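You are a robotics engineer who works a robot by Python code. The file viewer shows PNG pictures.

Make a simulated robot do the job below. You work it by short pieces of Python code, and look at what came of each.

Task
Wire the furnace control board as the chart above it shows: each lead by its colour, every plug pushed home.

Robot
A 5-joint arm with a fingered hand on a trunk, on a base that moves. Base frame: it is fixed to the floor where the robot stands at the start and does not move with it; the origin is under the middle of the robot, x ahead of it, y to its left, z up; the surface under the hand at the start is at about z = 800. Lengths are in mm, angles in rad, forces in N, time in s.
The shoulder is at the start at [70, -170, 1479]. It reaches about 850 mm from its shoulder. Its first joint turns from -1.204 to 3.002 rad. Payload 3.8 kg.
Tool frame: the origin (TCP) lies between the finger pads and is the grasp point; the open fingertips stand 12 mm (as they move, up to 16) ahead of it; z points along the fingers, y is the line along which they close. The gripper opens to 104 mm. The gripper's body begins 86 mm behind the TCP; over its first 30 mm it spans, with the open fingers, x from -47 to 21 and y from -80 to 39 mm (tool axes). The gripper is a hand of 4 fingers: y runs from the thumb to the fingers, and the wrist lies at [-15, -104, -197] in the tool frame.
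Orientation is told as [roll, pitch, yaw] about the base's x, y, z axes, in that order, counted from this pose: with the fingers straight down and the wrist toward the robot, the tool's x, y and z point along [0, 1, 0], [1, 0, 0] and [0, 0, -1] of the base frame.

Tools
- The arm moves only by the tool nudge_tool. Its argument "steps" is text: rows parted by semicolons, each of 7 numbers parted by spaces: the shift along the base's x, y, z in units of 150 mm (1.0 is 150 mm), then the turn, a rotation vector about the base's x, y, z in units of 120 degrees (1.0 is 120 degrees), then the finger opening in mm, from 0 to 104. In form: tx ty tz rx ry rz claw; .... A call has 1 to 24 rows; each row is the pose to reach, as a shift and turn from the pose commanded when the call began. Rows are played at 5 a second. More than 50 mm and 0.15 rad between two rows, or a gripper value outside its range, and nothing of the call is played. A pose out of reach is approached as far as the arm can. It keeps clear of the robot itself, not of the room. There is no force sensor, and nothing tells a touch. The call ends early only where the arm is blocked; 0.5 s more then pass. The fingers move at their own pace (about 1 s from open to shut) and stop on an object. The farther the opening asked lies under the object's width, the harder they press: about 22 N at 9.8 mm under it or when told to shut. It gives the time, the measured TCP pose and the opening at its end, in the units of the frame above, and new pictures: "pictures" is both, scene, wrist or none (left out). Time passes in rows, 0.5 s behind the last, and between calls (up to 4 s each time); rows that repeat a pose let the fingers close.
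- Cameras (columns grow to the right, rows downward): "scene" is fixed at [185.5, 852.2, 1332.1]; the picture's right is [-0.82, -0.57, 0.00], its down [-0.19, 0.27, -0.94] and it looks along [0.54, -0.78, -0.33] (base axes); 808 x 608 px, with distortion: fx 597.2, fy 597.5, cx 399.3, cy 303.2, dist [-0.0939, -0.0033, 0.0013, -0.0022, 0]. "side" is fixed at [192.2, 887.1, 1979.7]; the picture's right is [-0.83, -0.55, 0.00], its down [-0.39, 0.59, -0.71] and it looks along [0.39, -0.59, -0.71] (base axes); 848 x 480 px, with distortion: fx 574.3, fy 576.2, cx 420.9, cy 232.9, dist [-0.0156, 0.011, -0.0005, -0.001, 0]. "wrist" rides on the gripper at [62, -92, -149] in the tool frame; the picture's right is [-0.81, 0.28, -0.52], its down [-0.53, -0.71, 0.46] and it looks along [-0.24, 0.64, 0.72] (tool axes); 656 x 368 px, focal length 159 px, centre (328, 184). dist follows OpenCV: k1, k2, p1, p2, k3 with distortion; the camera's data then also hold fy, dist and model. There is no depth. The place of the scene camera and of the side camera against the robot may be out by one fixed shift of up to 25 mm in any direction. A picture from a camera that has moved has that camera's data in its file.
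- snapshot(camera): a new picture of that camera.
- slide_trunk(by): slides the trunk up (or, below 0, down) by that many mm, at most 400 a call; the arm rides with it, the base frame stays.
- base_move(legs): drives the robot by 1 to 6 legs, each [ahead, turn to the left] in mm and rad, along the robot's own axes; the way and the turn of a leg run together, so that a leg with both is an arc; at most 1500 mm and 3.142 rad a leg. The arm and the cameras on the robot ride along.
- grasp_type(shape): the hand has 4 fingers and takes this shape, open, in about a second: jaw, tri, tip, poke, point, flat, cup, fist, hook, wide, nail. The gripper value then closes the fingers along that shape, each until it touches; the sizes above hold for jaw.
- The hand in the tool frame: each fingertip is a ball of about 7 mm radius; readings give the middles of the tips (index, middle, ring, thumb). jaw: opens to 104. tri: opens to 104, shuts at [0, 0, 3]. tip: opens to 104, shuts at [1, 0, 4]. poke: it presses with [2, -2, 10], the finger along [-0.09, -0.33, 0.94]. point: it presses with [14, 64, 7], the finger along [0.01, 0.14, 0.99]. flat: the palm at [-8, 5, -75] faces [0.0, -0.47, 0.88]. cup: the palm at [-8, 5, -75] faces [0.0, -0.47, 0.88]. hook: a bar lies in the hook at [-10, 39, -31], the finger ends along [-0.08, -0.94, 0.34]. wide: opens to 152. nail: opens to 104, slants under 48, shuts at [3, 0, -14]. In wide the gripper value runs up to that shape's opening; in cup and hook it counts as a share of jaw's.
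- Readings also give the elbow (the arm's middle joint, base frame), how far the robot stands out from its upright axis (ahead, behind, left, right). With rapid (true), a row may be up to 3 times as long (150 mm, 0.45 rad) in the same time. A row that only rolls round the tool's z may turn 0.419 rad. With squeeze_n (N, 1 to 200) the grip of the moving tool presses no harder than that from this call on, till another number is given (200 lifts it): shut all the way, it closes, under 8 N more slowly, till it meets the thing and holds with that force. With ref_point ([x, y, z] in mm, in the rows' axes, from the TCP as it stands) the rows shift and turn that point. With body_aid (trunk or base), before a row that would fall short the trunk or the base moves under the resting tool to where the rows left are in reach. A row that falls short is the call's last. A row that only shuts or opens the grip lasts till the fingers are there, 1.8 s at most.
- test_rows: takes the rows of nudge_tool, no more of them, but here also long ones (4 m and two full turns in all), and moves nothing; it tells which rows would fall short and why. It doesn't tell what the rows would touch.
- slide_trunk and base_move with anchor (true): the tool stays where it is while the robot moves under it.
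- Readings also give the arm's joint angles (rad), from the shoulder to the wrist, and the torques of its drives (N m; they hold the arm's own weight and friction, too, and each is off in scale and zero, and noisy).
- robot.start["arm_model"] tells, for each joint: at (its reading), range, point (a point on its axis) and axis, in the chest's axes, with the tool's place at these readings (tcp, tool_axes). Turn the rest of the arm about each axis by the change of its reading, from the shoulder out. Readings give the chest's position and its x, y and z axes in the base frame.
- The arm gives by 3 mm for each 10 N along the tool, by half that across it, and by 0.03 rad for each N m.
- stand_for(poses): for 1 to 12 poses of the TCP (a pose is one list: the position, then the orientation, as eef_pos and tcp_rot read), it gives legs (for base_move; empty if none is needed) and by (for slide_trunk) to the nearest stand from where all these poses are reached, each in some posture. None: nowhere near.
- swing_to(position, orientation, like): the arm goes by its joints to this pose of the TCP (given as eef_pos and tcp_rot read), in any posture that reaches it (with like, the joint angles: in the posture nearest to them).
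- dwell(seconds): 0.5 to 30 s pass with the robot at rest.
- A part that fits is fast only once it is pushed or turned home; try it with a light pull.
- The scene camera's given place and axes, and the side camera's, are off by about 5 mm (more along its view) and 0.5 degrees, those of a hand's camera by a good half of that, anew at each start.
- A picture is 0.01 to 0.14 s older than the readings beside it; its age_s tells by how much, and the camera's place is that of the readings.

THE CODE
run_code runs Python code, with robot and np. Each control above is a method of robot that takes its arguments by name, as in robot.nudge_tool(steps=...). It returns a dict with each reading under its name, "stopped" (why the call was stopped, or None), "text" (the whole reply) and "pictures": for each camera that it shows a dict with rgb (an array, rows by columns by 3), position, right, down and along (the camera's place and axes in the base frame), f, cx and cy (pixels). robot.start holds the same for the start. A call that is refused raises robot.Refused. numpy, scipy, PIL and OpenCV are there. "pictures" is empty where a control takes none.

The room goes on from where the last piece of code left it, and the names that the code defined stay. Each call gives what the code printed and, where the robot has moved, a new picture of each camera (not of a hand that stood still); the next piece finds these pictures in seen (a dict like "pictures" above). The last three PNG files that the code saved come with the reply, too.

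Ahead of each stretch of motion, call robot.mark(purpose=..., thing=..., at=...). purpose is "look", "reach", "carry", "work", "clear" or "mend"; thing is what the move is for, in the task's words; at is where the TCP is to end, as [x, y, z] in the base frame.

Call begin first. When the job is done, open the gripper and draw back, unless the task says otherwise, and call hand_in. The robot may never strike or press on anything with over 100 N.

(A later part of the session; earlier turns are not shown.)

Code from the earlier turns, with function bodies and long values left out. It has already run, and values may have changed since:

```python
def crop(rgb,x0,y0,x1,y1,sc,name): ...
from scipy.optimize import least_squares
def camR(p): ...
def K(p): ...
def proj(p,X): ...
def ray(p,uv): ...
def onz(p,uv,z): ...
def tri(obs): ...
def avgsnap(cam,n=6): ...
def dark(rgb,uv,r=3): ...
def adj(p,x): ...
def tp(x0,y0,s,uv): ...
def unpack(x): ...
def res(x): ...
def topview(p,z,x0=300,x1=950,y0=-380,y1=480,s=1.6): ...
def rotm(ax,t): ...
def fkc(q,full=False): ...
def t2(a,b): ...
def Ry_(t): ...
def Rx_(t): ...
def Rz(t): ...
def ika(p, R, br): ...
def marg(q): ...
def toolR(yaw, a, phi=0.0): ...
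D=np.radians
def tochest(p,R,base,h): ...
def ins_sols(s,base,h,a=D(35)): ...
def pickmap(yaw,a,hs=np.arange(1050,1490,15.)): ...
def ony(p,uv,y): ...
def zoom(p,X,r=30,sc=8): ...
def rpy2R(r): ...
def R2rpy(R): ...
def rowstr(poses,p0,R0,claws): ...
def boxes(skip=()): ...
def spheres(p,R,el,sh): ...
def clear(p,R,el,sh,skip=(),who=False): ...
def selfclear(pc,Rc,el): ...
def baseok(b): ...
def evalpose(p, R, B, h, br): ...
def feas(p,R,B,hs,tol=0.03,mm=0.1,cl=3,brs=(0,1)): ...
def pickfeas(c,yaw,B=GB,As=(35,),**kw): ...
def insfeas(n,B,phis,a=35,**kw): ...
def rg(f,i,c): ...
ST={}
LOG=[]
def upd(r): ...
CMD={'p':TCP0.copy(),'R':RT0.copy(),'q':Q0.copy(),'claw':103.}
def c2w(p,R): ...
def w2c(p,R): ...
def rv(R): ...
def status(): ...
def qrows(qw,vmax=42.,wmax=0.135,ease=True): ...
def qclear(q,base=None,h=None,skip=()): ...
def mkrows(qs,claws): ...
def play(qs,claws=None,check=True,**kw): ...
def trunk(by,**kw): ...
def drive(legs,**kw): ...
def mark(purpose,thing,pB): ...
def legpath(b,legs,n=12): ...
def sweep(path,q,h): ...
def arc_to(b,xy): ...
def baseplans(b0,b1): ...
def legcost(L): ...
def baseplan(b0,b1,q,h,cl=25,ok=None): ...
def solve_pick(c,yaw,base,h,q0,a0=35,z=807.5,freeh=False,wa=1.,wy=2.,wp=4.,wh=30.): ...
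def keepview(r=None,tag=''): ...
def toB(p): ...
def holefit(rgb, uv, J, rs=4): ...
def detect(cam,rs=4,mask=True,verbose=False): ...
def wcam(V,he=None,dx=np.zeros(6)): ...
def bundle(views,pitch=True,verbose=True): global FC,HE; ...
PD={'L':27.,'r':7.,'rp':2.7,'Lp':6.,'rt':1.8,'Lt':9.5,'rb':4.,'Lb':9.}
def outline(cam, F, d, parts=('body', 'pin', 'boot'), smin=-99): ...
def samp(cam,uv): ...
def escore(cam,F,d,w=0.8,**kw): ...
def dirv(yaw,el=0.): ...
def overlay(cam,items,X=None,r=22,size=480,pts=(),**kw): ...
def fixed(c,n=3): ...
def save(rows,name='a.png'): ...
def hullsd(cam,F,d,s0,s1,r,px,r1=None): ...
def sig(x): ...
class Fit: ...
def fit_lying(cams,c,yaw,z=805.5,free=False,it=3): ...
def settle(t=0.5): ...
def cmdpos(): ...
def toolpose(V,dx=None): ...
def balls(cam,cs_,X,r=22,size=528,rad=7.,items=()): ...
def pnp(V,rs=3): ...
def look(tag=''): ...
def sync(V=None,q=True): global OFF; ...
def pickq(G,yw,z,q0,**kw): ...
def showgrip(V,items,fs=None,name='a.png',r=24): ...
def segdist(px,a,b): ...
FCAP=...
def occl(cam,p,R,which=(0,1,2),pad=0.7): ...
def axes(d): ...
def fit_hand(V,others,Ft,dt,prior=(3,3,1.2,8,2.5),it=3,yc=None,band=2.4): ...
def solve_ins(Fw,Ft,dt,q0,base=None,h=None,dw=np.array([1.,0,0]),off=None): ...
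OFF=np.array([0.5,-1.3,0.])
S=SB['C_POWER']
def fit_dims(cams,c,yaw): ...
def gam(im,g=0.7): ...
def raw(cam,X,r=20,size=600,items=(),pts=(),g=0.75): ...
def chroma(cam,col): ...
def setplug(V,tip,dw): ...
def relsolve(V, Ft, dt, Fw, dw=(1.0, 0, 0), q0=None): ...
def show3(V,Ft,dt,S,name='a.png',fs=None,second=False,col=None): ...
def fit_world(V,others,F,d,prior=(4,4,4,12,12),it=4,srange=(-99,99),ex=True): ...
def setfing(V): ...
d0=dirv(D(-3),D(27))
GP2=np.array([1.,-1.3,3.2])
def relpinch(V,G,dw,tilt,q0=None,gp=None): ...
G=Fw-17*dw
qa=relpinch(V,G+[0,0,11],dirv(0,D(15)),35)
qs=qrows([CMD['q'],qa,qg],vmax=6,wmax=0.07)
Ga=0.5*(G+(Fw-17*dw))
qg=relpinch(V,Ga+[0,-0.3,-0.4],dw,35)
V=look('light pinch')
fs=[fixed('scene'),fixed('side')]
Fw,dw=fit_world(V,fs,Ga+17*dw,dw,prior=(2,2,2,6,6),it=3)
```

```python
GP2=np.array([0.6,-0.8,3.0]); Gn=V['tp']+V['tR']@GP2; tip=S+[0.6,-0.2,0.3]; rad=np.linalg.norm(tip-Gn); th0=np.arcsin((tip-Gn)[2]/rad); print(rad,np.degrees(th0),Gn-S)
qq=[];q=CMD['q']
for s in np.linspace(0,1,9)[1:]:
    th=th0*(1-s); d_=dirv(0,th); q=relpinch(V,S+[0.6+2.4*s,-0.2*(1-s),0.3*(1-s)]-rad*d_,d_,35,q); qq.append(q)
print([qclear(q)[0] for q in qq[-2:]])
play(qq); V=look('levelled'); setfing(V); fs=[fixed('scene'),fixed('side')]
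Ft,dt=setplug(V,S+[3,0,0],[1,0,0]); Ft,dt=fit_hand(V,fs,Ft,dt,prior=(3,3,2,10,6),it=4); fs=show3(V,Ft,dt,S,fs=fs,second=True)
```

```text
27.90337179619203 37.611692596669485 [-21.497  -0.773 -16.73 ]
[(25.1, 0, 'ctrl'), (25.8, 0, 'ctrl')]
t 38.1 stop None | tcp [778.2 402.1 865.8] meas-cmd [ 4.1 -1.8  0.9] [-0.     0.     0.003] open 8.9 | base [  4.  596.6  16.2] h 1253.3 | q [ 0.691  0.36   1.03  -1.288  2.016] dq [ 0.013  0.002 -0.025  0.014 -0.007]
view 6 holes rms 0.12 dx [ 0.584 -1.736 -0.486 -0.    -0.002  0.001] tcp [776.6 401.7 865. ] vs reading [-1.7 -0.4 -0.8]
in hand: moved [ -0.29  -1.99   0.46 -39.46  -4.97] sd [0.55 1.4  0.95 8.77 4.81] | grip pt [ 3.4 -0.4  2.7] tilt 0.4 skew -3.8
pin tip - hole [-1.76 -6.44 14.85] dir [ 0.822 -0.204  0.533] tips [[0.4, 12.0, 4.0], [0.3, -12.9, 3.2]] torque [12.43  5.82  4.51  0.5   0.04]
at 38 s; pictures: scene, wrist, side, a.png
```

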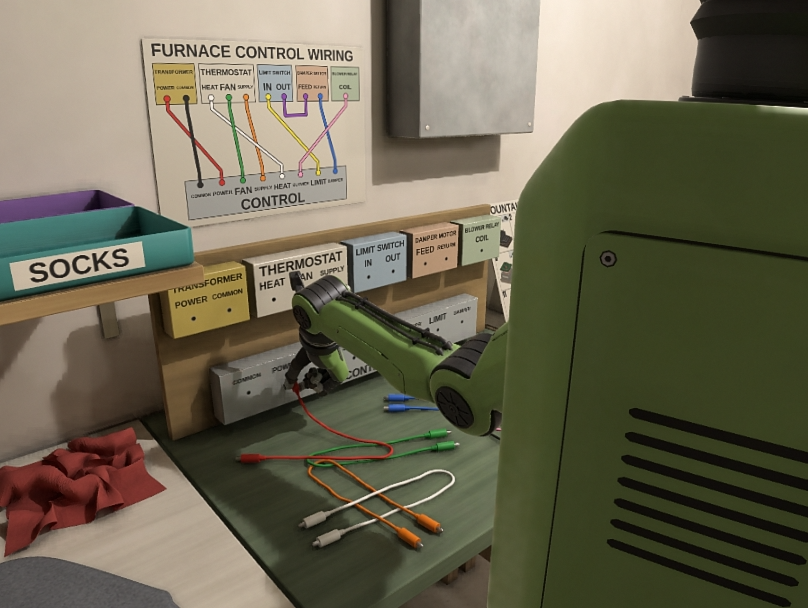

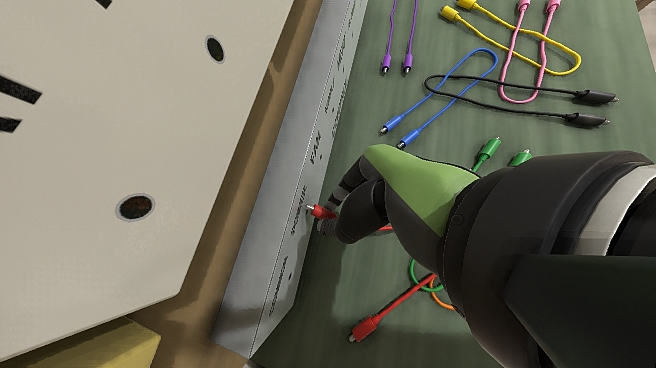

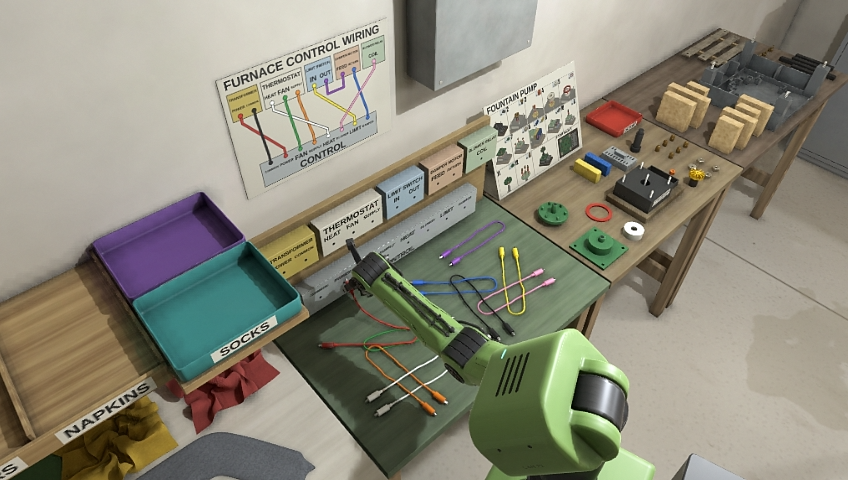

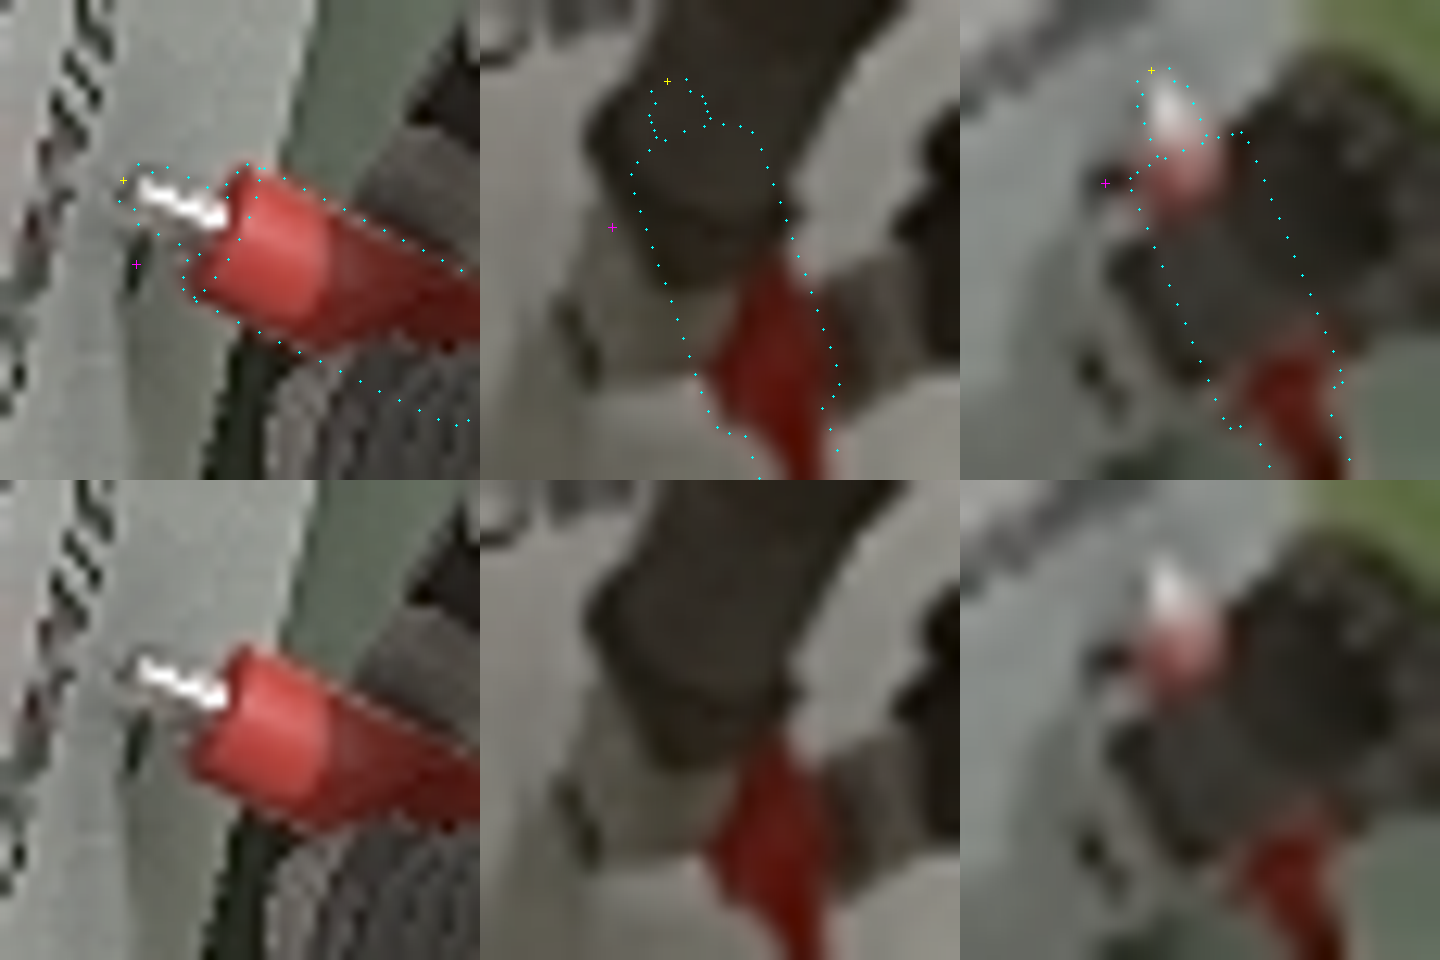

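```python
sync(V); print(OFF)
best=[]
for yw_ in(10,15,20,25,30,35):
    for Gv in(380,400,420):
        q,e,er=pickq(np.array([735,Gv,0.]),D(yw_),808.5,[0.5,0.35,1.2,-0.9,1.5],a0=45,wa=3,wy=0.3); best.append((abs(e[0]-45)+abs(e[2]),Gv,yw_+e[1],e,qclear(q),q))
best.sort(key=lambda x:x[0])
for b in best[:1]+best[-1:]: print(b)
for Gv in(380,400,420): print([b for b in best if b[1]==Gv][0][1:5])
```

```text
[-0.892 -0.241  0.093]
(np.float64(0.0), 380, np.float64(36.9), array([45. ,  6.9,  0. ]), ((7.8, 15, 'table'), 181), array([ 0.281,  0.452,  1.252, -0.664,  1.563]))
(np.float64(0.2), 420, np.float64(40.5), array([45. , 30.5,  0.2]), ((7.8, 15, 'table'), 173), array([ 0.297,  0.392,  1.27 , -0.672,  1.491]))
(380, np.float64(36.9), array([45. ,  6.9,  0. ]), ((7.8, 15, 'table'), 181))
(400, np.float64(38.7), array([45. ,  8.7,  0. ]), ((7.8, 15, 'table'), 177))
(420, np.float64(40.6), array([45. ,  5.6,  0. ]), ((7.8, 15, 'table'), 173))
at 38 s; pictures: none, as the robot has not moved
```

```python
Gd=np.array([738,400,0.]); kw=dict(a0=45,wa=3,wy=0.3)
qd=[pickq(Gd,D(38.7),z,[0.3,0.42,1.25,-0.67,1.5],**kw)[0] for z in(835,824,819,815,812,809.5)]
qa=relpinch(V,V['tp']+V['tR']@GP2-[14,0,0],dirv(D(4)),37)
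qs=np.vstack([qrows([CMD['q'],qa,qd[0]],vmax=25,wmax=0.11),qd[1:]]); print(len(qs),[qclear(q)[0][0] for q in qs])
mark('mend','red lead plug',[738,400,810]); play(qs); V=look('tail down'); setfing(V); fs=[fixed('scene'),fixed('side')]
a_=D(24); dt=np.array([np.cos(a_),0,np.sin(a_)]); Ft,dt=fit_hand(V,fs,GP2+18.3*dt,dt,prior=(3,3,2,12,5),it=4); print(V['tp']+V['tR']@GP2,V['tR']@dt,LOG[-1]['joint torques'],ST['tips'][[0,3]])
showgrip(V,[(V['tp']+V['tR']@Ft,V['tR']@dt)],fs[:1],r=26)
```

```text
15 [28.8, 43.5, 29.7, 16.6, 11.2, 10.7, 14.1, 20.8, 29.9, 34.3, 23.3, 18.3, 14.3, 11.3, 8.8]
t 41.6 stop None | tcp [735.3 399.4 811.7] meas-cmd [-0.8  1.2  0.3] [ 0.006  0.005 -0.005] open 8.8 | base [  3.7 596.5  16.2] h 1253.4 | q [ 0.302  0.417  1.251 -0.674  1.525] dq [ 0.004 -0.004 -0.    -0.008  0.003]
view 8 holes rms 0.08 dx [-0.112 -0.854  0.578 -0.    -0.     0.002] tcp [734.2 400.6 811.4] vs reading [-1.1  1.2 -0.3]
in hand: moved [ 0.34 -3.32 -0.73 11.99  4.23] sd [0.23 1.17 0.75 4.51 2.93] | grip pt [ 5.3 -1.5  1.4] tilt 35.8 skew 4.1
[735.692 402.832 809.707] [0.816 0.556 0.159] [7.97, 7.74, -0.4, 4.09, -0.07, 0.55, 0.03] [[  0.4  12.    4. ]
 [  0.8 -13.3   2.8]]
at 42 s; pictures: scene, wrist, side, a.png
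```

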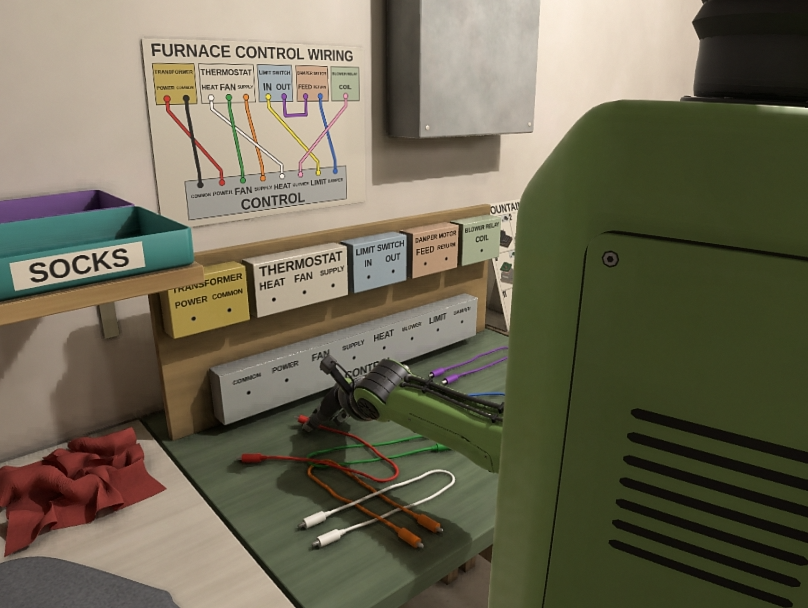

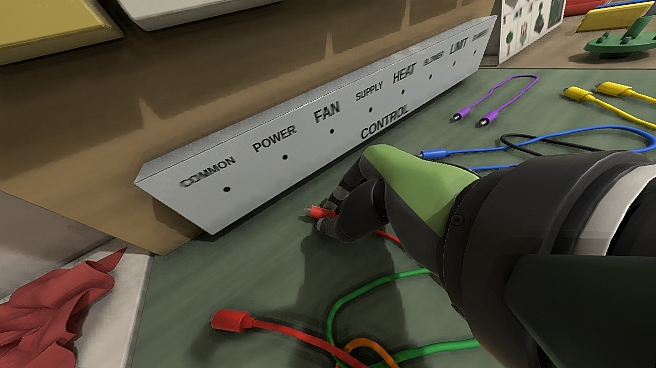

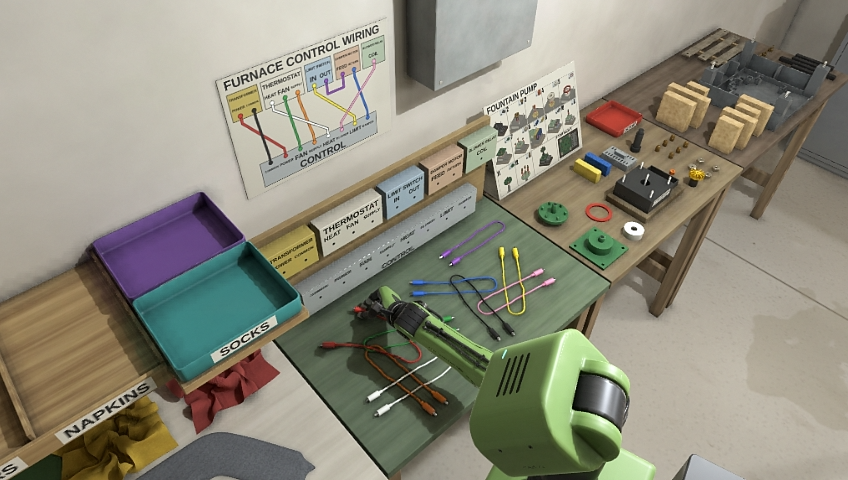

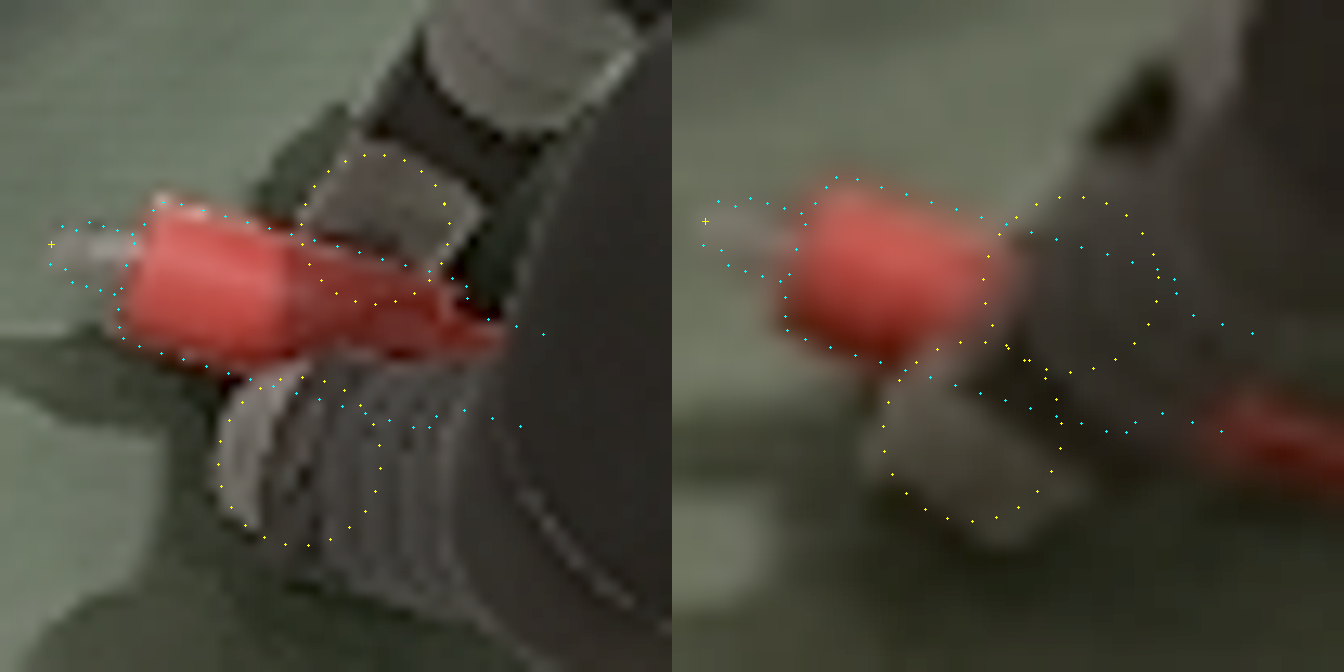

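```python
a_=D(30); dt=np.array([np.cos(a_),0.02,np.sin(a_)]); dt/=np.linalg.norm(dt); Ft=np.array([4.6,-1.3,1.8])+15*dt
sync(V); OFF[2]-=0.5
qi,ph,er=solve_ins(S-[20,0,0],Ft,dt,[0.6,0.3,1.2,-1.3,1.9]); print(qi,ph,er,qclear(qi),qclear(solve_ins(S,Ft,dt,qi)[0]))
ql=[pickq(Gd,D(38.7),z,CMD['q'],**kw)[0] for z in(816,835)]
qm=solve_ins(S+[-36,5,-3],Ft,dt,qi,dw=dirv(D(14),D(4)))[0]
qs=np.vstack([CMD['q'],ql[0],qrows([ql[0],ql[1],qm,qi],vmax=30,wmax=0.12)]); print(len(qs),min(qclear(q)[0][0] for q in qs))
mark('carry','red lead plug to CONTROL POWER',S-[38,0,0]); play(qs,0,squeeze_n=10); V=look('pre C_POWER 2'); setfing(V); fs=[fixed('scene'),fixed('side')]
Ft,dt=fit_hand(V,fs,Ft,dt,prior=(3,3,1.5,12,3),it=4); fs=show3(V,Ft,dt,S,fs=fs,second=True)
```

```text
[ 0.695  0.36   1.041 -1.357  1.938] 26.1 0.0 ((26.3, 30, 'upper'), 177) ((6.3, 30, 'upper'), 182)
11 8.9
t 44.9 stop None | tcp [764.  400.4 862.7] meas-cmd [-1.8 -1.7  0.4] [-0.005 -0.001  0.006] open 7.7 | base [  4.  596.4  16.2] h 1253.3 | q [ 0.689  0.363  1.051 -1.36   1.932] dq [-0.006  0.003  0.01  -0.003 -0.006]
view 7 holes rms 0.09 dx [ 0.859 -1.371 -0.398  0.    -0.001  0.002] tcp [763.6 400.2 862.1] vs reading [-0.4 -0.2 -0.6]
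in hand: moved [ 0.61 -0.3  -0.77  2.11 -1.69] sd [0.58 1.72 1.   4.7  2.94] | grip pt [ 5.3 -2.1  1.9] tilt 32.1 skew -0.5
pin tip - hole [-9.17 -0.64  0.09] dir [ 0.999  0.049 -0.019] tips [[2.1, 9.9, 3.9], [0.2, -12.1, 3.3]] torque [11.62  6.8   4.53  0.49  0.05]
at 45 s; pictures: scene, wrist, side, a.png
```

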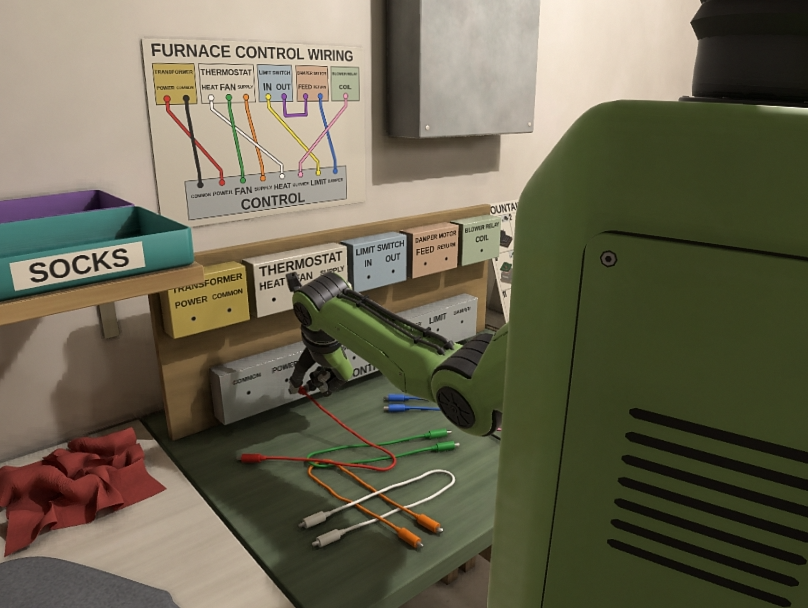

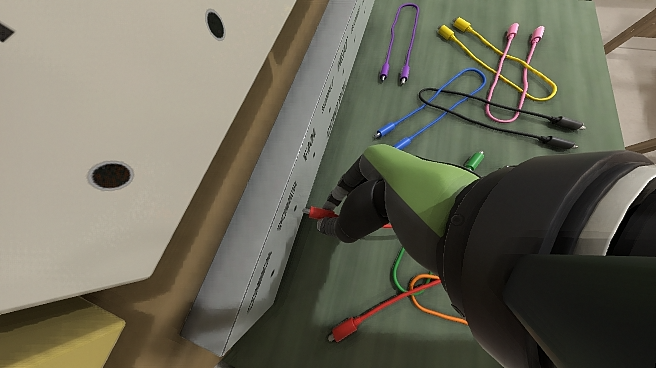

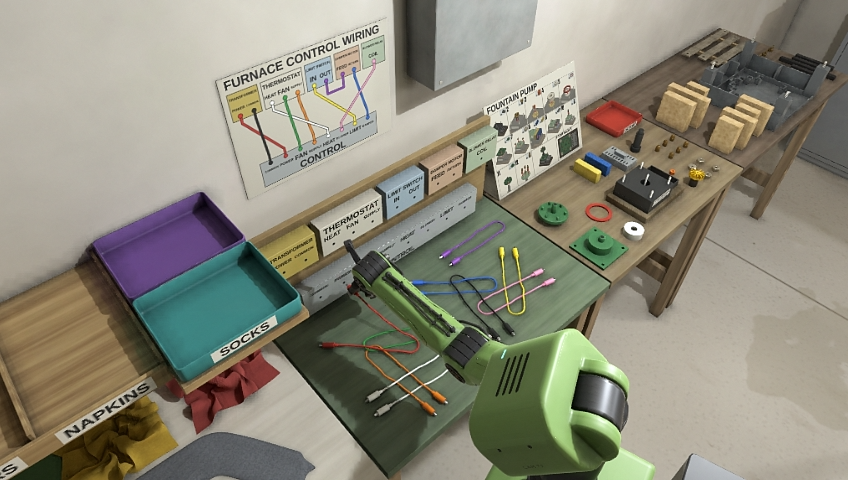

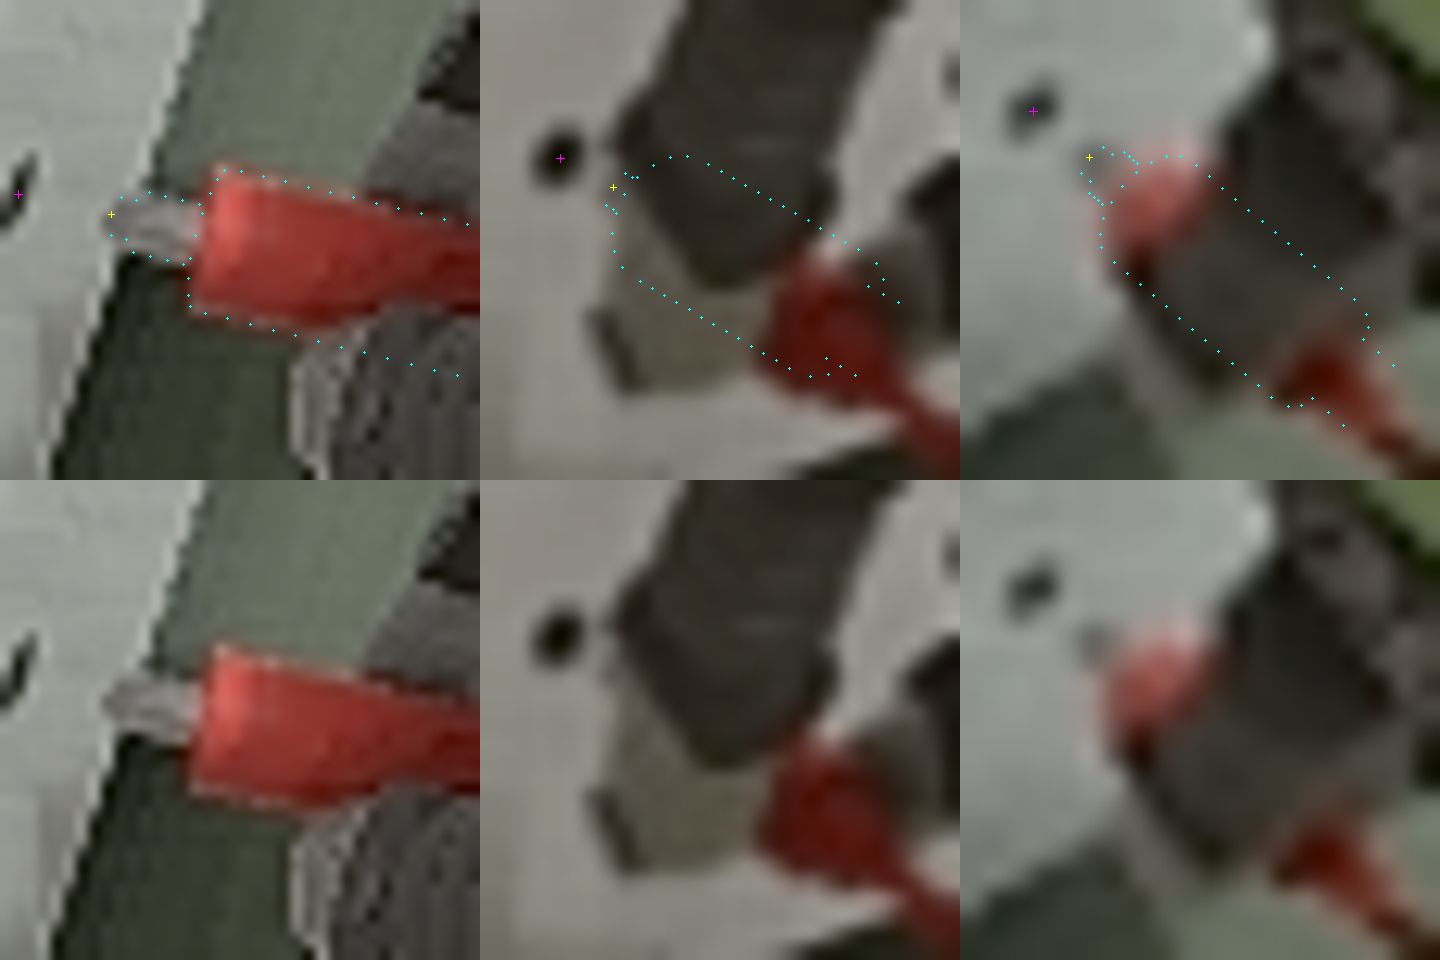

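```python
PD.update(r=6.5,L=28.,rb=3.7,rb1=2.5,Lb=9.)
class Fit:
    def __init__(s,cam,F,d,srange=(-99,99),band=2.4,excl=None,boot=True):
        s.cam=cam; u,v=np.round(proj(cam,F-d*14)[0]).astype(int); H,W=cam['rgb'].shape[:2]; L=PD['L']
        yy,xx=np.mgrid[max(v-50,0):min(v+51,H),max(u-50,0):min(u+51,W)]; px=np.c_[xx.ravel(),yy.ravel()].astype(float)
        a,b=proj(cam,[F,F-d*L]); ax=(a-b)/np.linalg.norm(a-b); nn=np.array([-ax[1],ax[0]]); S=(px-a)@ax/np.linalg.norm(a-b)*L; T=(px-a)@nn
        s.px=px; s1,s2=s.sd(F,d); sd=np.minimum(s1,s2); isb=s2<s1
        k=(abs(sd)<band)&(S>srange[0])&(S<srange[1])&(~isb|(S>-L-PD['Lb']+0.5))
        if excl is not None: k&=~excl(px)
        s.px=px[k]; s.I=cam['rgb'][s.px[:,1].astype(int),s.px[:,0].astype(int)].astype(float); S=S[k];T=T[k]; s.sd0=sd[k]; isb=isb[k]
        hw=-s1.min(); g=np.where(abs(T)>hw+s1[k]-0.3,np.where(T>0,0,1)+np.where(S<-L/2,6,0),np.where(S>-L/2,2,3))
        g=np.where((g==2)&(abs(T)<hw*0.55),4,g); g=np.where((g==2)&(T<0),5,g); g=np.where(isb|(g==3),np.where(T>0,8,9),g)
        s.G=[np.where(g==i)[0] for i in range(10)]; s.G=[i for i in s.G if len(i)>=5 and (s.sd0[i]<-0.3).sum()>=1 and (s.sd0[i]>0.3).sum()>=2]; s.S=S; s.bl=0.42 if 'dist' in cam else 0.3
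    def sd(s,F,d): return hullsd(s.cam,F,d,-PD['L'],0,PD['r'],s.px),hullsd(s.cam,F,d,-PD['L']+2,-PD['L']-PD['Lb']-4,PD['rb']+.2,s.px,PD['rb1']-.5)
    def res(s,F,d):
        if not s.G: return np.zeros(0)
        al=sig(-np.minimum(*s.sd(F,d))/s.bl); out=[]
        for i in s.G:
            a=al[i]; A=np.c_[a,1-a,a*s.sd0[i]*0.3,a*(s.S[i]-s.S[i].mean())*0.05,(1-a)*(s.S[i]-s.S[i].mean())*0.05]
            k=np.linalg.solve(A.T@A+np.diag([1e-3,1e-3,.15,.05,.05]),A.T@s.I[i]); e=A@k-s.I[i]; m=e.mean(1,keepdims=True)
            out.append(((e-m)*CW[0]+m*CW[1]).ravel())
        return np.concatenate(out)/8
CW=[2.0,0.6]
def fit_hand(V,others,Ft,dt,prior=(3,3,1.0,12,2.5),it=4,band=2.2,yc=-1.2,pad=0.4):
    p,R=V['tp'],V['tR']; e1,e2=axes(dt)
    def g(x):
        d=dt+e1*D(x[3])+e2*D(x[4]); d/=np.linalg.norm(d); return Ft+dt*(x[0]-15)+e1*x[1]+e2*x[2]+15*d,d
    def pr(x):
        F,d=g(x); return np.array([x[0],x[1],(F-17*d)[1]-yc,x[3],np.degrees(d[1])])/np.array(prior)*2
    W=lambda x:(p+R@g(x)[0],R@g(x)[1]); x=np.zeros(5)
    for i in range(it):
        fs=[Fit(c,*W(x),band=band,excl=occl(c,p,R,pad=pad)) for c in[V['cam']]+others]
        s=least_squares(lambda x:np.r_[np.concatenate([f.res(*W(x)) for f in fs]),pr(x)],x+1e-3,loss='soft_l1',max_nfev=25); x=s.x
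    Ft,dt=g(x); G=Ft-15*dt
    print('in hand: moved',x.round(1),'sd',(2*np.sqrt(np.diag(np.linalg.inv(s.jac.T@s.jac)))).round(1),'| s=-15 pt',G.round(1),'tilt %.1f skew %.1f'%(np.degrees(np.arctan2(dt[2],dt[0])),np.degrees(np.arcsin(dt[1]))))
    return Ft,dt
Ft,dt=fit_hand(V,fs,Ft,dt); fs=show3(V,Ft,dt,S,fs=fs)
```

```text
in hand: moved [ 1.3  1.8  1.4 -8.9 -6.8] sd [0.2 0.5 0.3 1.8 1.3] | s=-15 pt [ 5.4 -0.7  4.1] tilt 23.3 skew -7.2
pin tip - hole [-8.33 -0.09  2.52] dir [0.982 0.087 0.169] tips [[2.1, 9.9, 3.9], [0.2, -12.1, 3.3]] torque [11.62  6.8   4.53  0.49  0.05]
at 45 s; pictures: a.png
```

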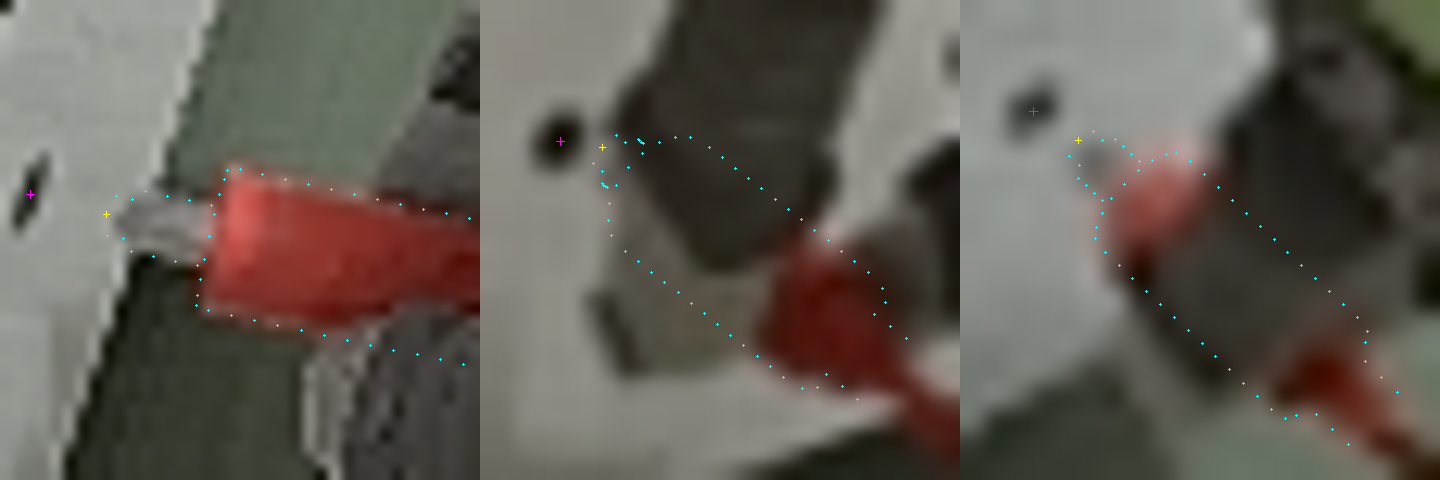

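```python
PD['Lt']=9.5
Ft,dt=setplug(V,S+[-9.0,-0.5,0.9],[1,0.06,0.085]); print(Ft-15*dt,dt)
qq=[relsolve(V,Ft,dt,S-[x,0,0]) for x in(16,13,11.5,10,8.5,7)]; print(qclear(qq[-1]))
mark('work','red lead plug into CONTROL POWER',S-[21,0,0])
play([(CMD['q']+qq[0])/2]+qq); V=look('tip in 2')
fs=show3(V,Ft,dt,S,second=True)
```

```text
[ 4.741 -1.162  3.311] [ 0.889 -0.064  0.454]
((-3.6, 30, 'upper'), 185)
t 46.7 stop None | tcp [775.1 402.7 865. ] meas-cmd [-2.1 -2.   0.6] [-0.007  0.001  0.008] open 6.8 | base [  3.4 596.7  16.2] h 1253.3 | q [ 0.827  0.349  0.838 -1.374  1.941] dq [-0.008  0.002  0.013 -0.005 -0.008]
view 3 holes rms 0.03 dx [ 0.791 -2.273 -1.515  0.001 -0.001  0.   ] tcp [775.1 402.2 864.1] vs reading [ 0.  -0.4 -0.9]
pin tip - hole [ 2.66 -0.23  0.33] dir [ 1.     0.001 -0.001] tips [[1.1, 9.9, 4.3], [-0.5, -11.9, 2.8]] torque [14.03  6.37  4.66  0.95  0.06]
at 47 s; pictures: scene, wrist, side, a.png
```

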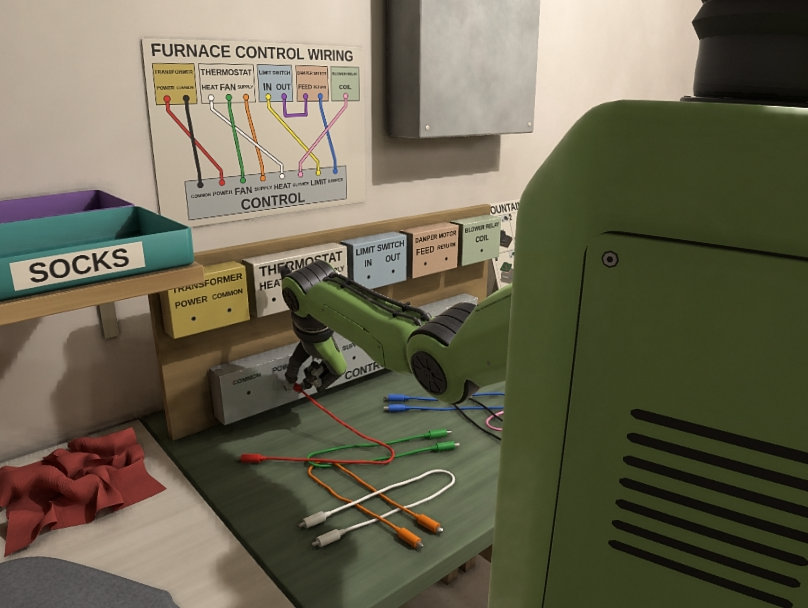

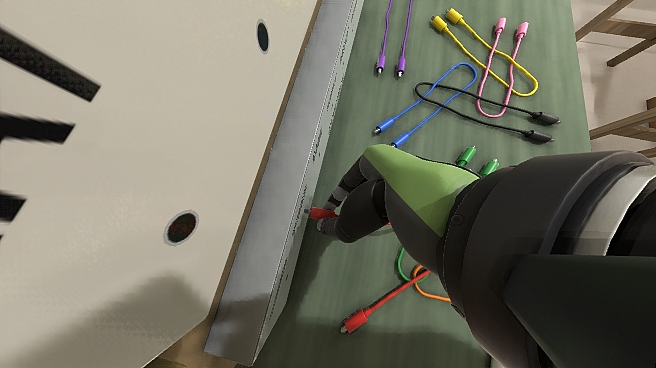

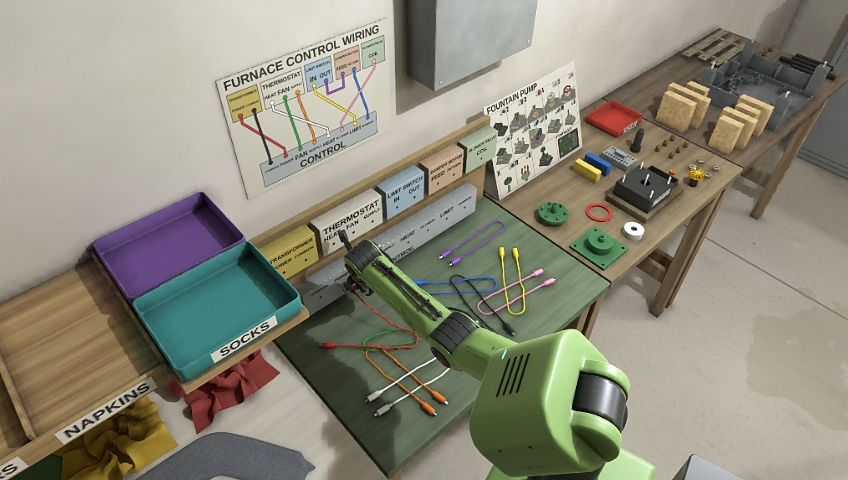

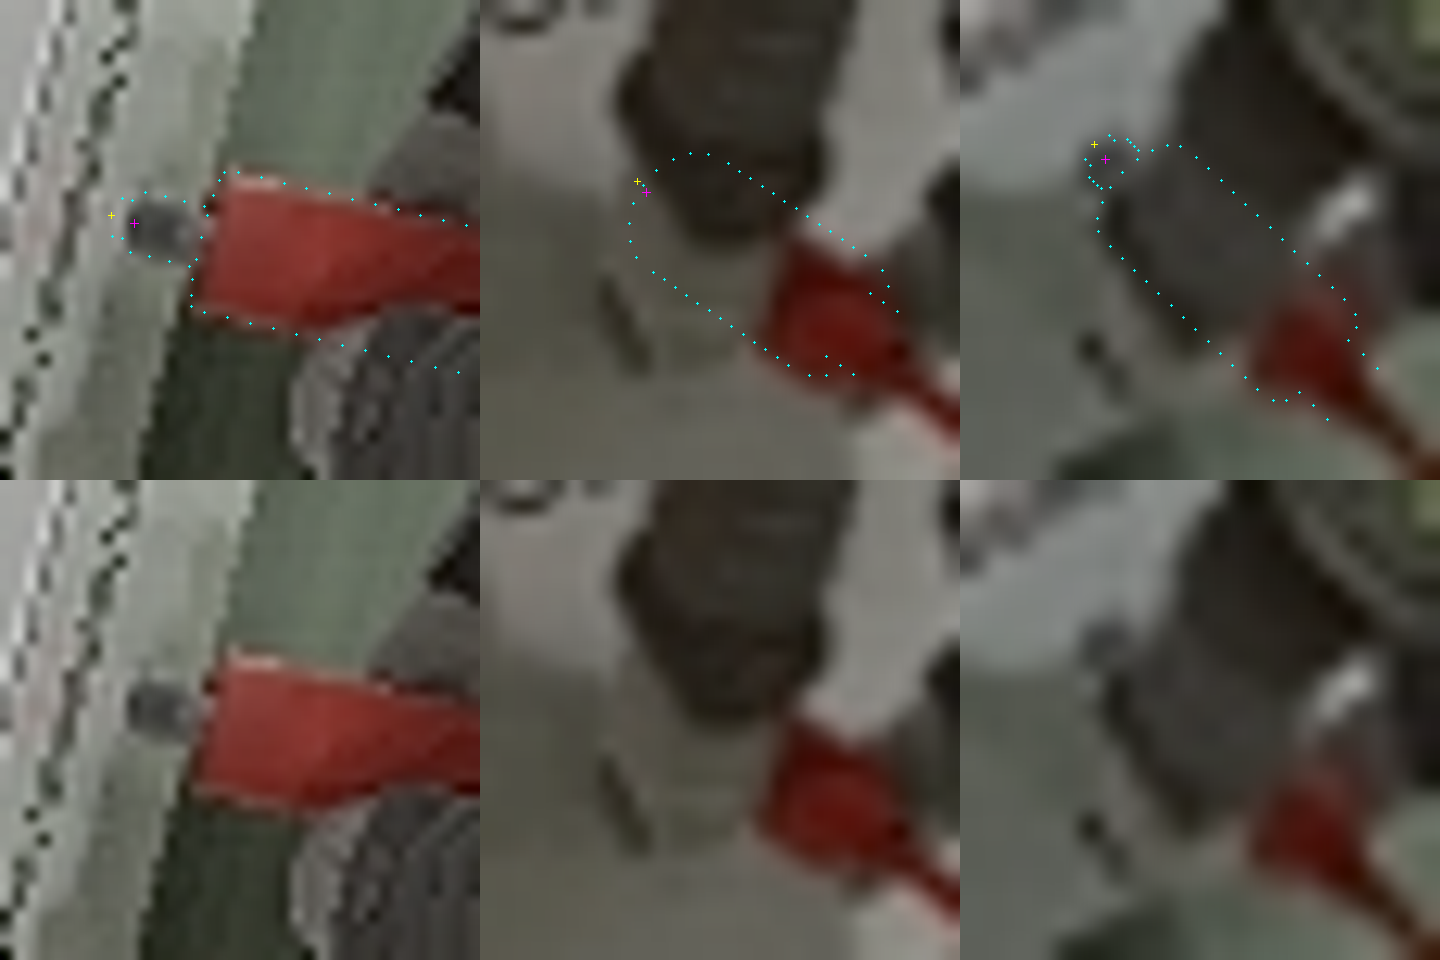

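```python
qq=[relsolve(V,Ft,dt,S-[x,0,0],dw=dirv(0,D(-e))) for x,e in((6.2,0.5),(5.2,1),(4.2,1.5))]
play([CMD['q']]+qq,0,squeeze_n=200); V=look('push 1')
fs=show3(V,Ft,dt,S,second=True)
```

```text
t 48.2 stop None | tcp [778.3 402.5 863.6] meas-cmd [-1.  -2.7 -1.1] [-0.005  0.004  0.005] open 5.3 | base [  2.3 597.1  16.2] h 1253.2 | q [ 0.874  0.347  0.759 -1.365  1.93 ] dq [-0.007  0.002  0.012 -0.006 -0.005]
view 2 holes rms 0.01 dx [-0.238 -0.654 -1.198  0.     0.    -0.   ] tcp [777.6 402.6 863.9] vs reading [-0.7  0.1  0.3]
pin tip - hole [ 5.14  0.03 -0.75] dir [ 1.    -0.003 -0.029] tips [[0.5, 8.5, 4.0], [0.0, -10.3, 3.3]] torque [15.22  5.23  5.43  1.38  0.18]
at 48 s; pictures: scene, wrist, side, a.png
```

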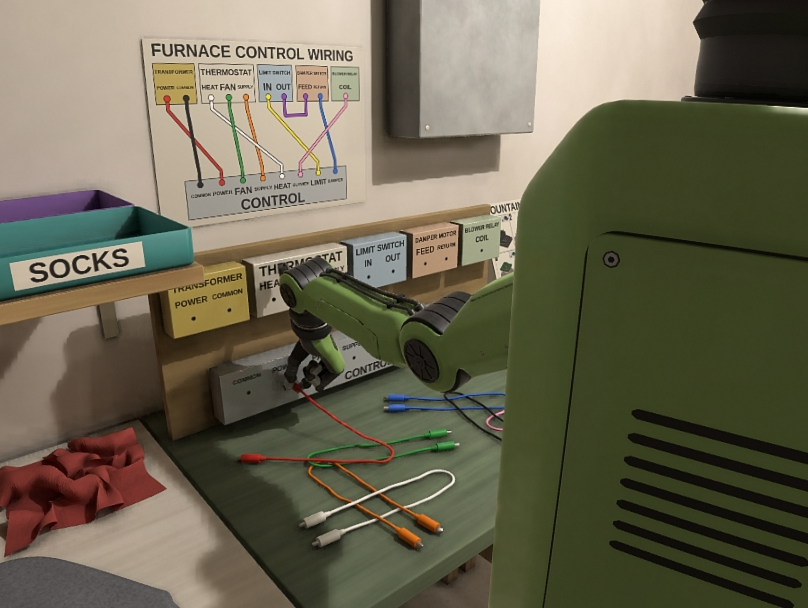

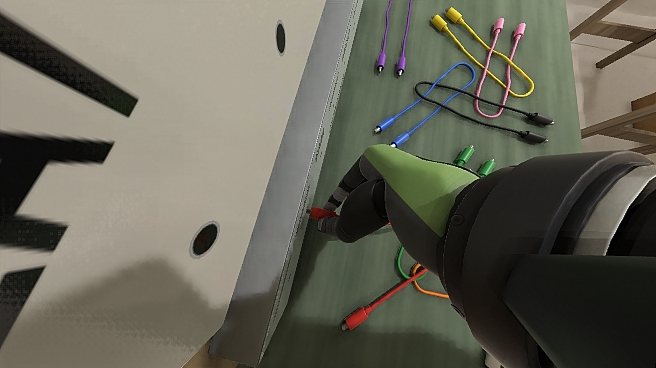

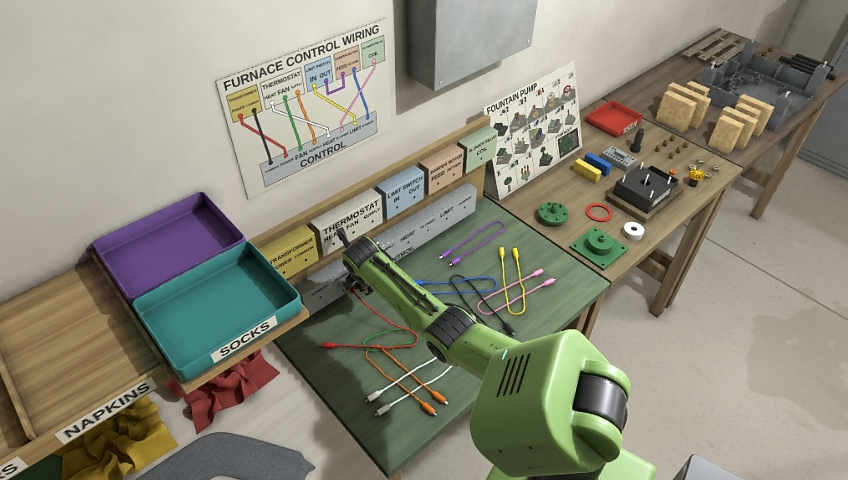

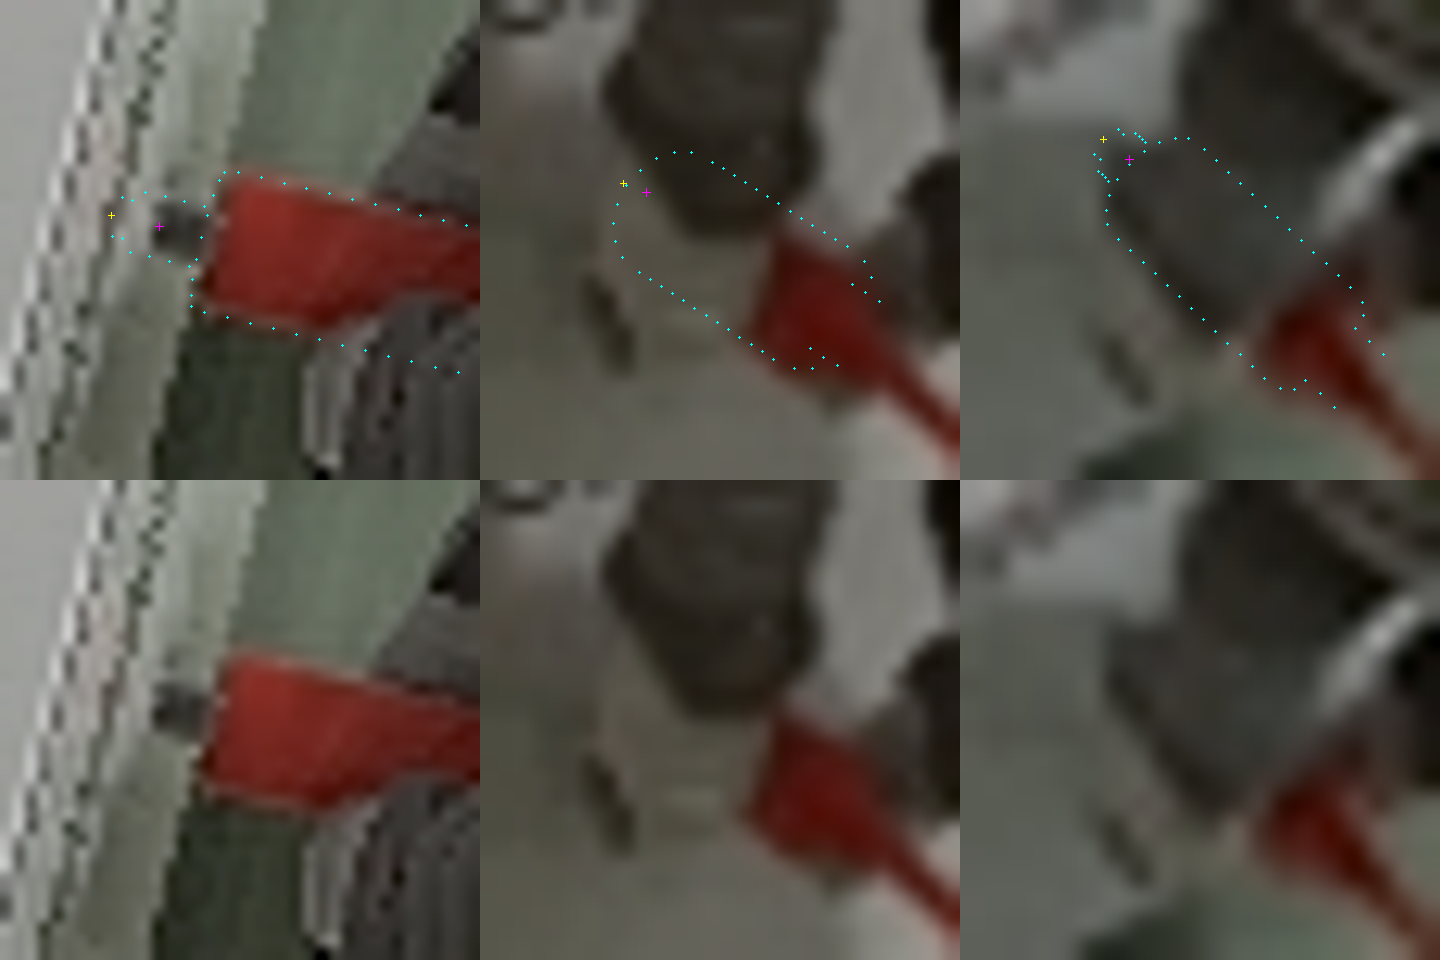

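```python
qq=[relsolve(V,Ft,dt,S-[x,0,-0.0],dw=dirv(0,D(e))) for x,e in((3.5,-0.5),(2.3,0.3),(1.1,0.8),(0,1.2),(-1.2,1.5),(-2.2,1.5))]; print(qclear(qq[-1]))
play(qq); V=look('push 2')
fs=show3(V,Ft,dt,S,second=True)
```

```text
((-6.0, 30, 'upper'), 187)
t 49.9 stop None | tcp [782.  403.2 862.2] meas-cmd [-3.5 -1.4 -3. ] [-0.005  0.012  0.005] open 5.2 | base [  0.7 596.7  16.2] h 1253.0 | q [ 0.848  0.346  0.782 -1.318  1.946] dq [-0.01   0.001  0.012 -0.012 -0.004]
view 2 holes rms 0.00 dx [ 0.46  -1.615  0.338 -0.    -0.    -0.   ] tcp [780.6 402.7 861.7] vs reading [-1.3 -0.5 -0.5]
pin tip - hole [ 8.21  0.17 -1.41] dir [ 1.    -0.001  0.02 ] tips [[1.2, 9.5, 3.8], [-1.1, -10.4, 1.6]] torque [17.88  5.69  6.92  3.68  0.37]
at 50 s; pictures: scene, wrist, side, a.png
```

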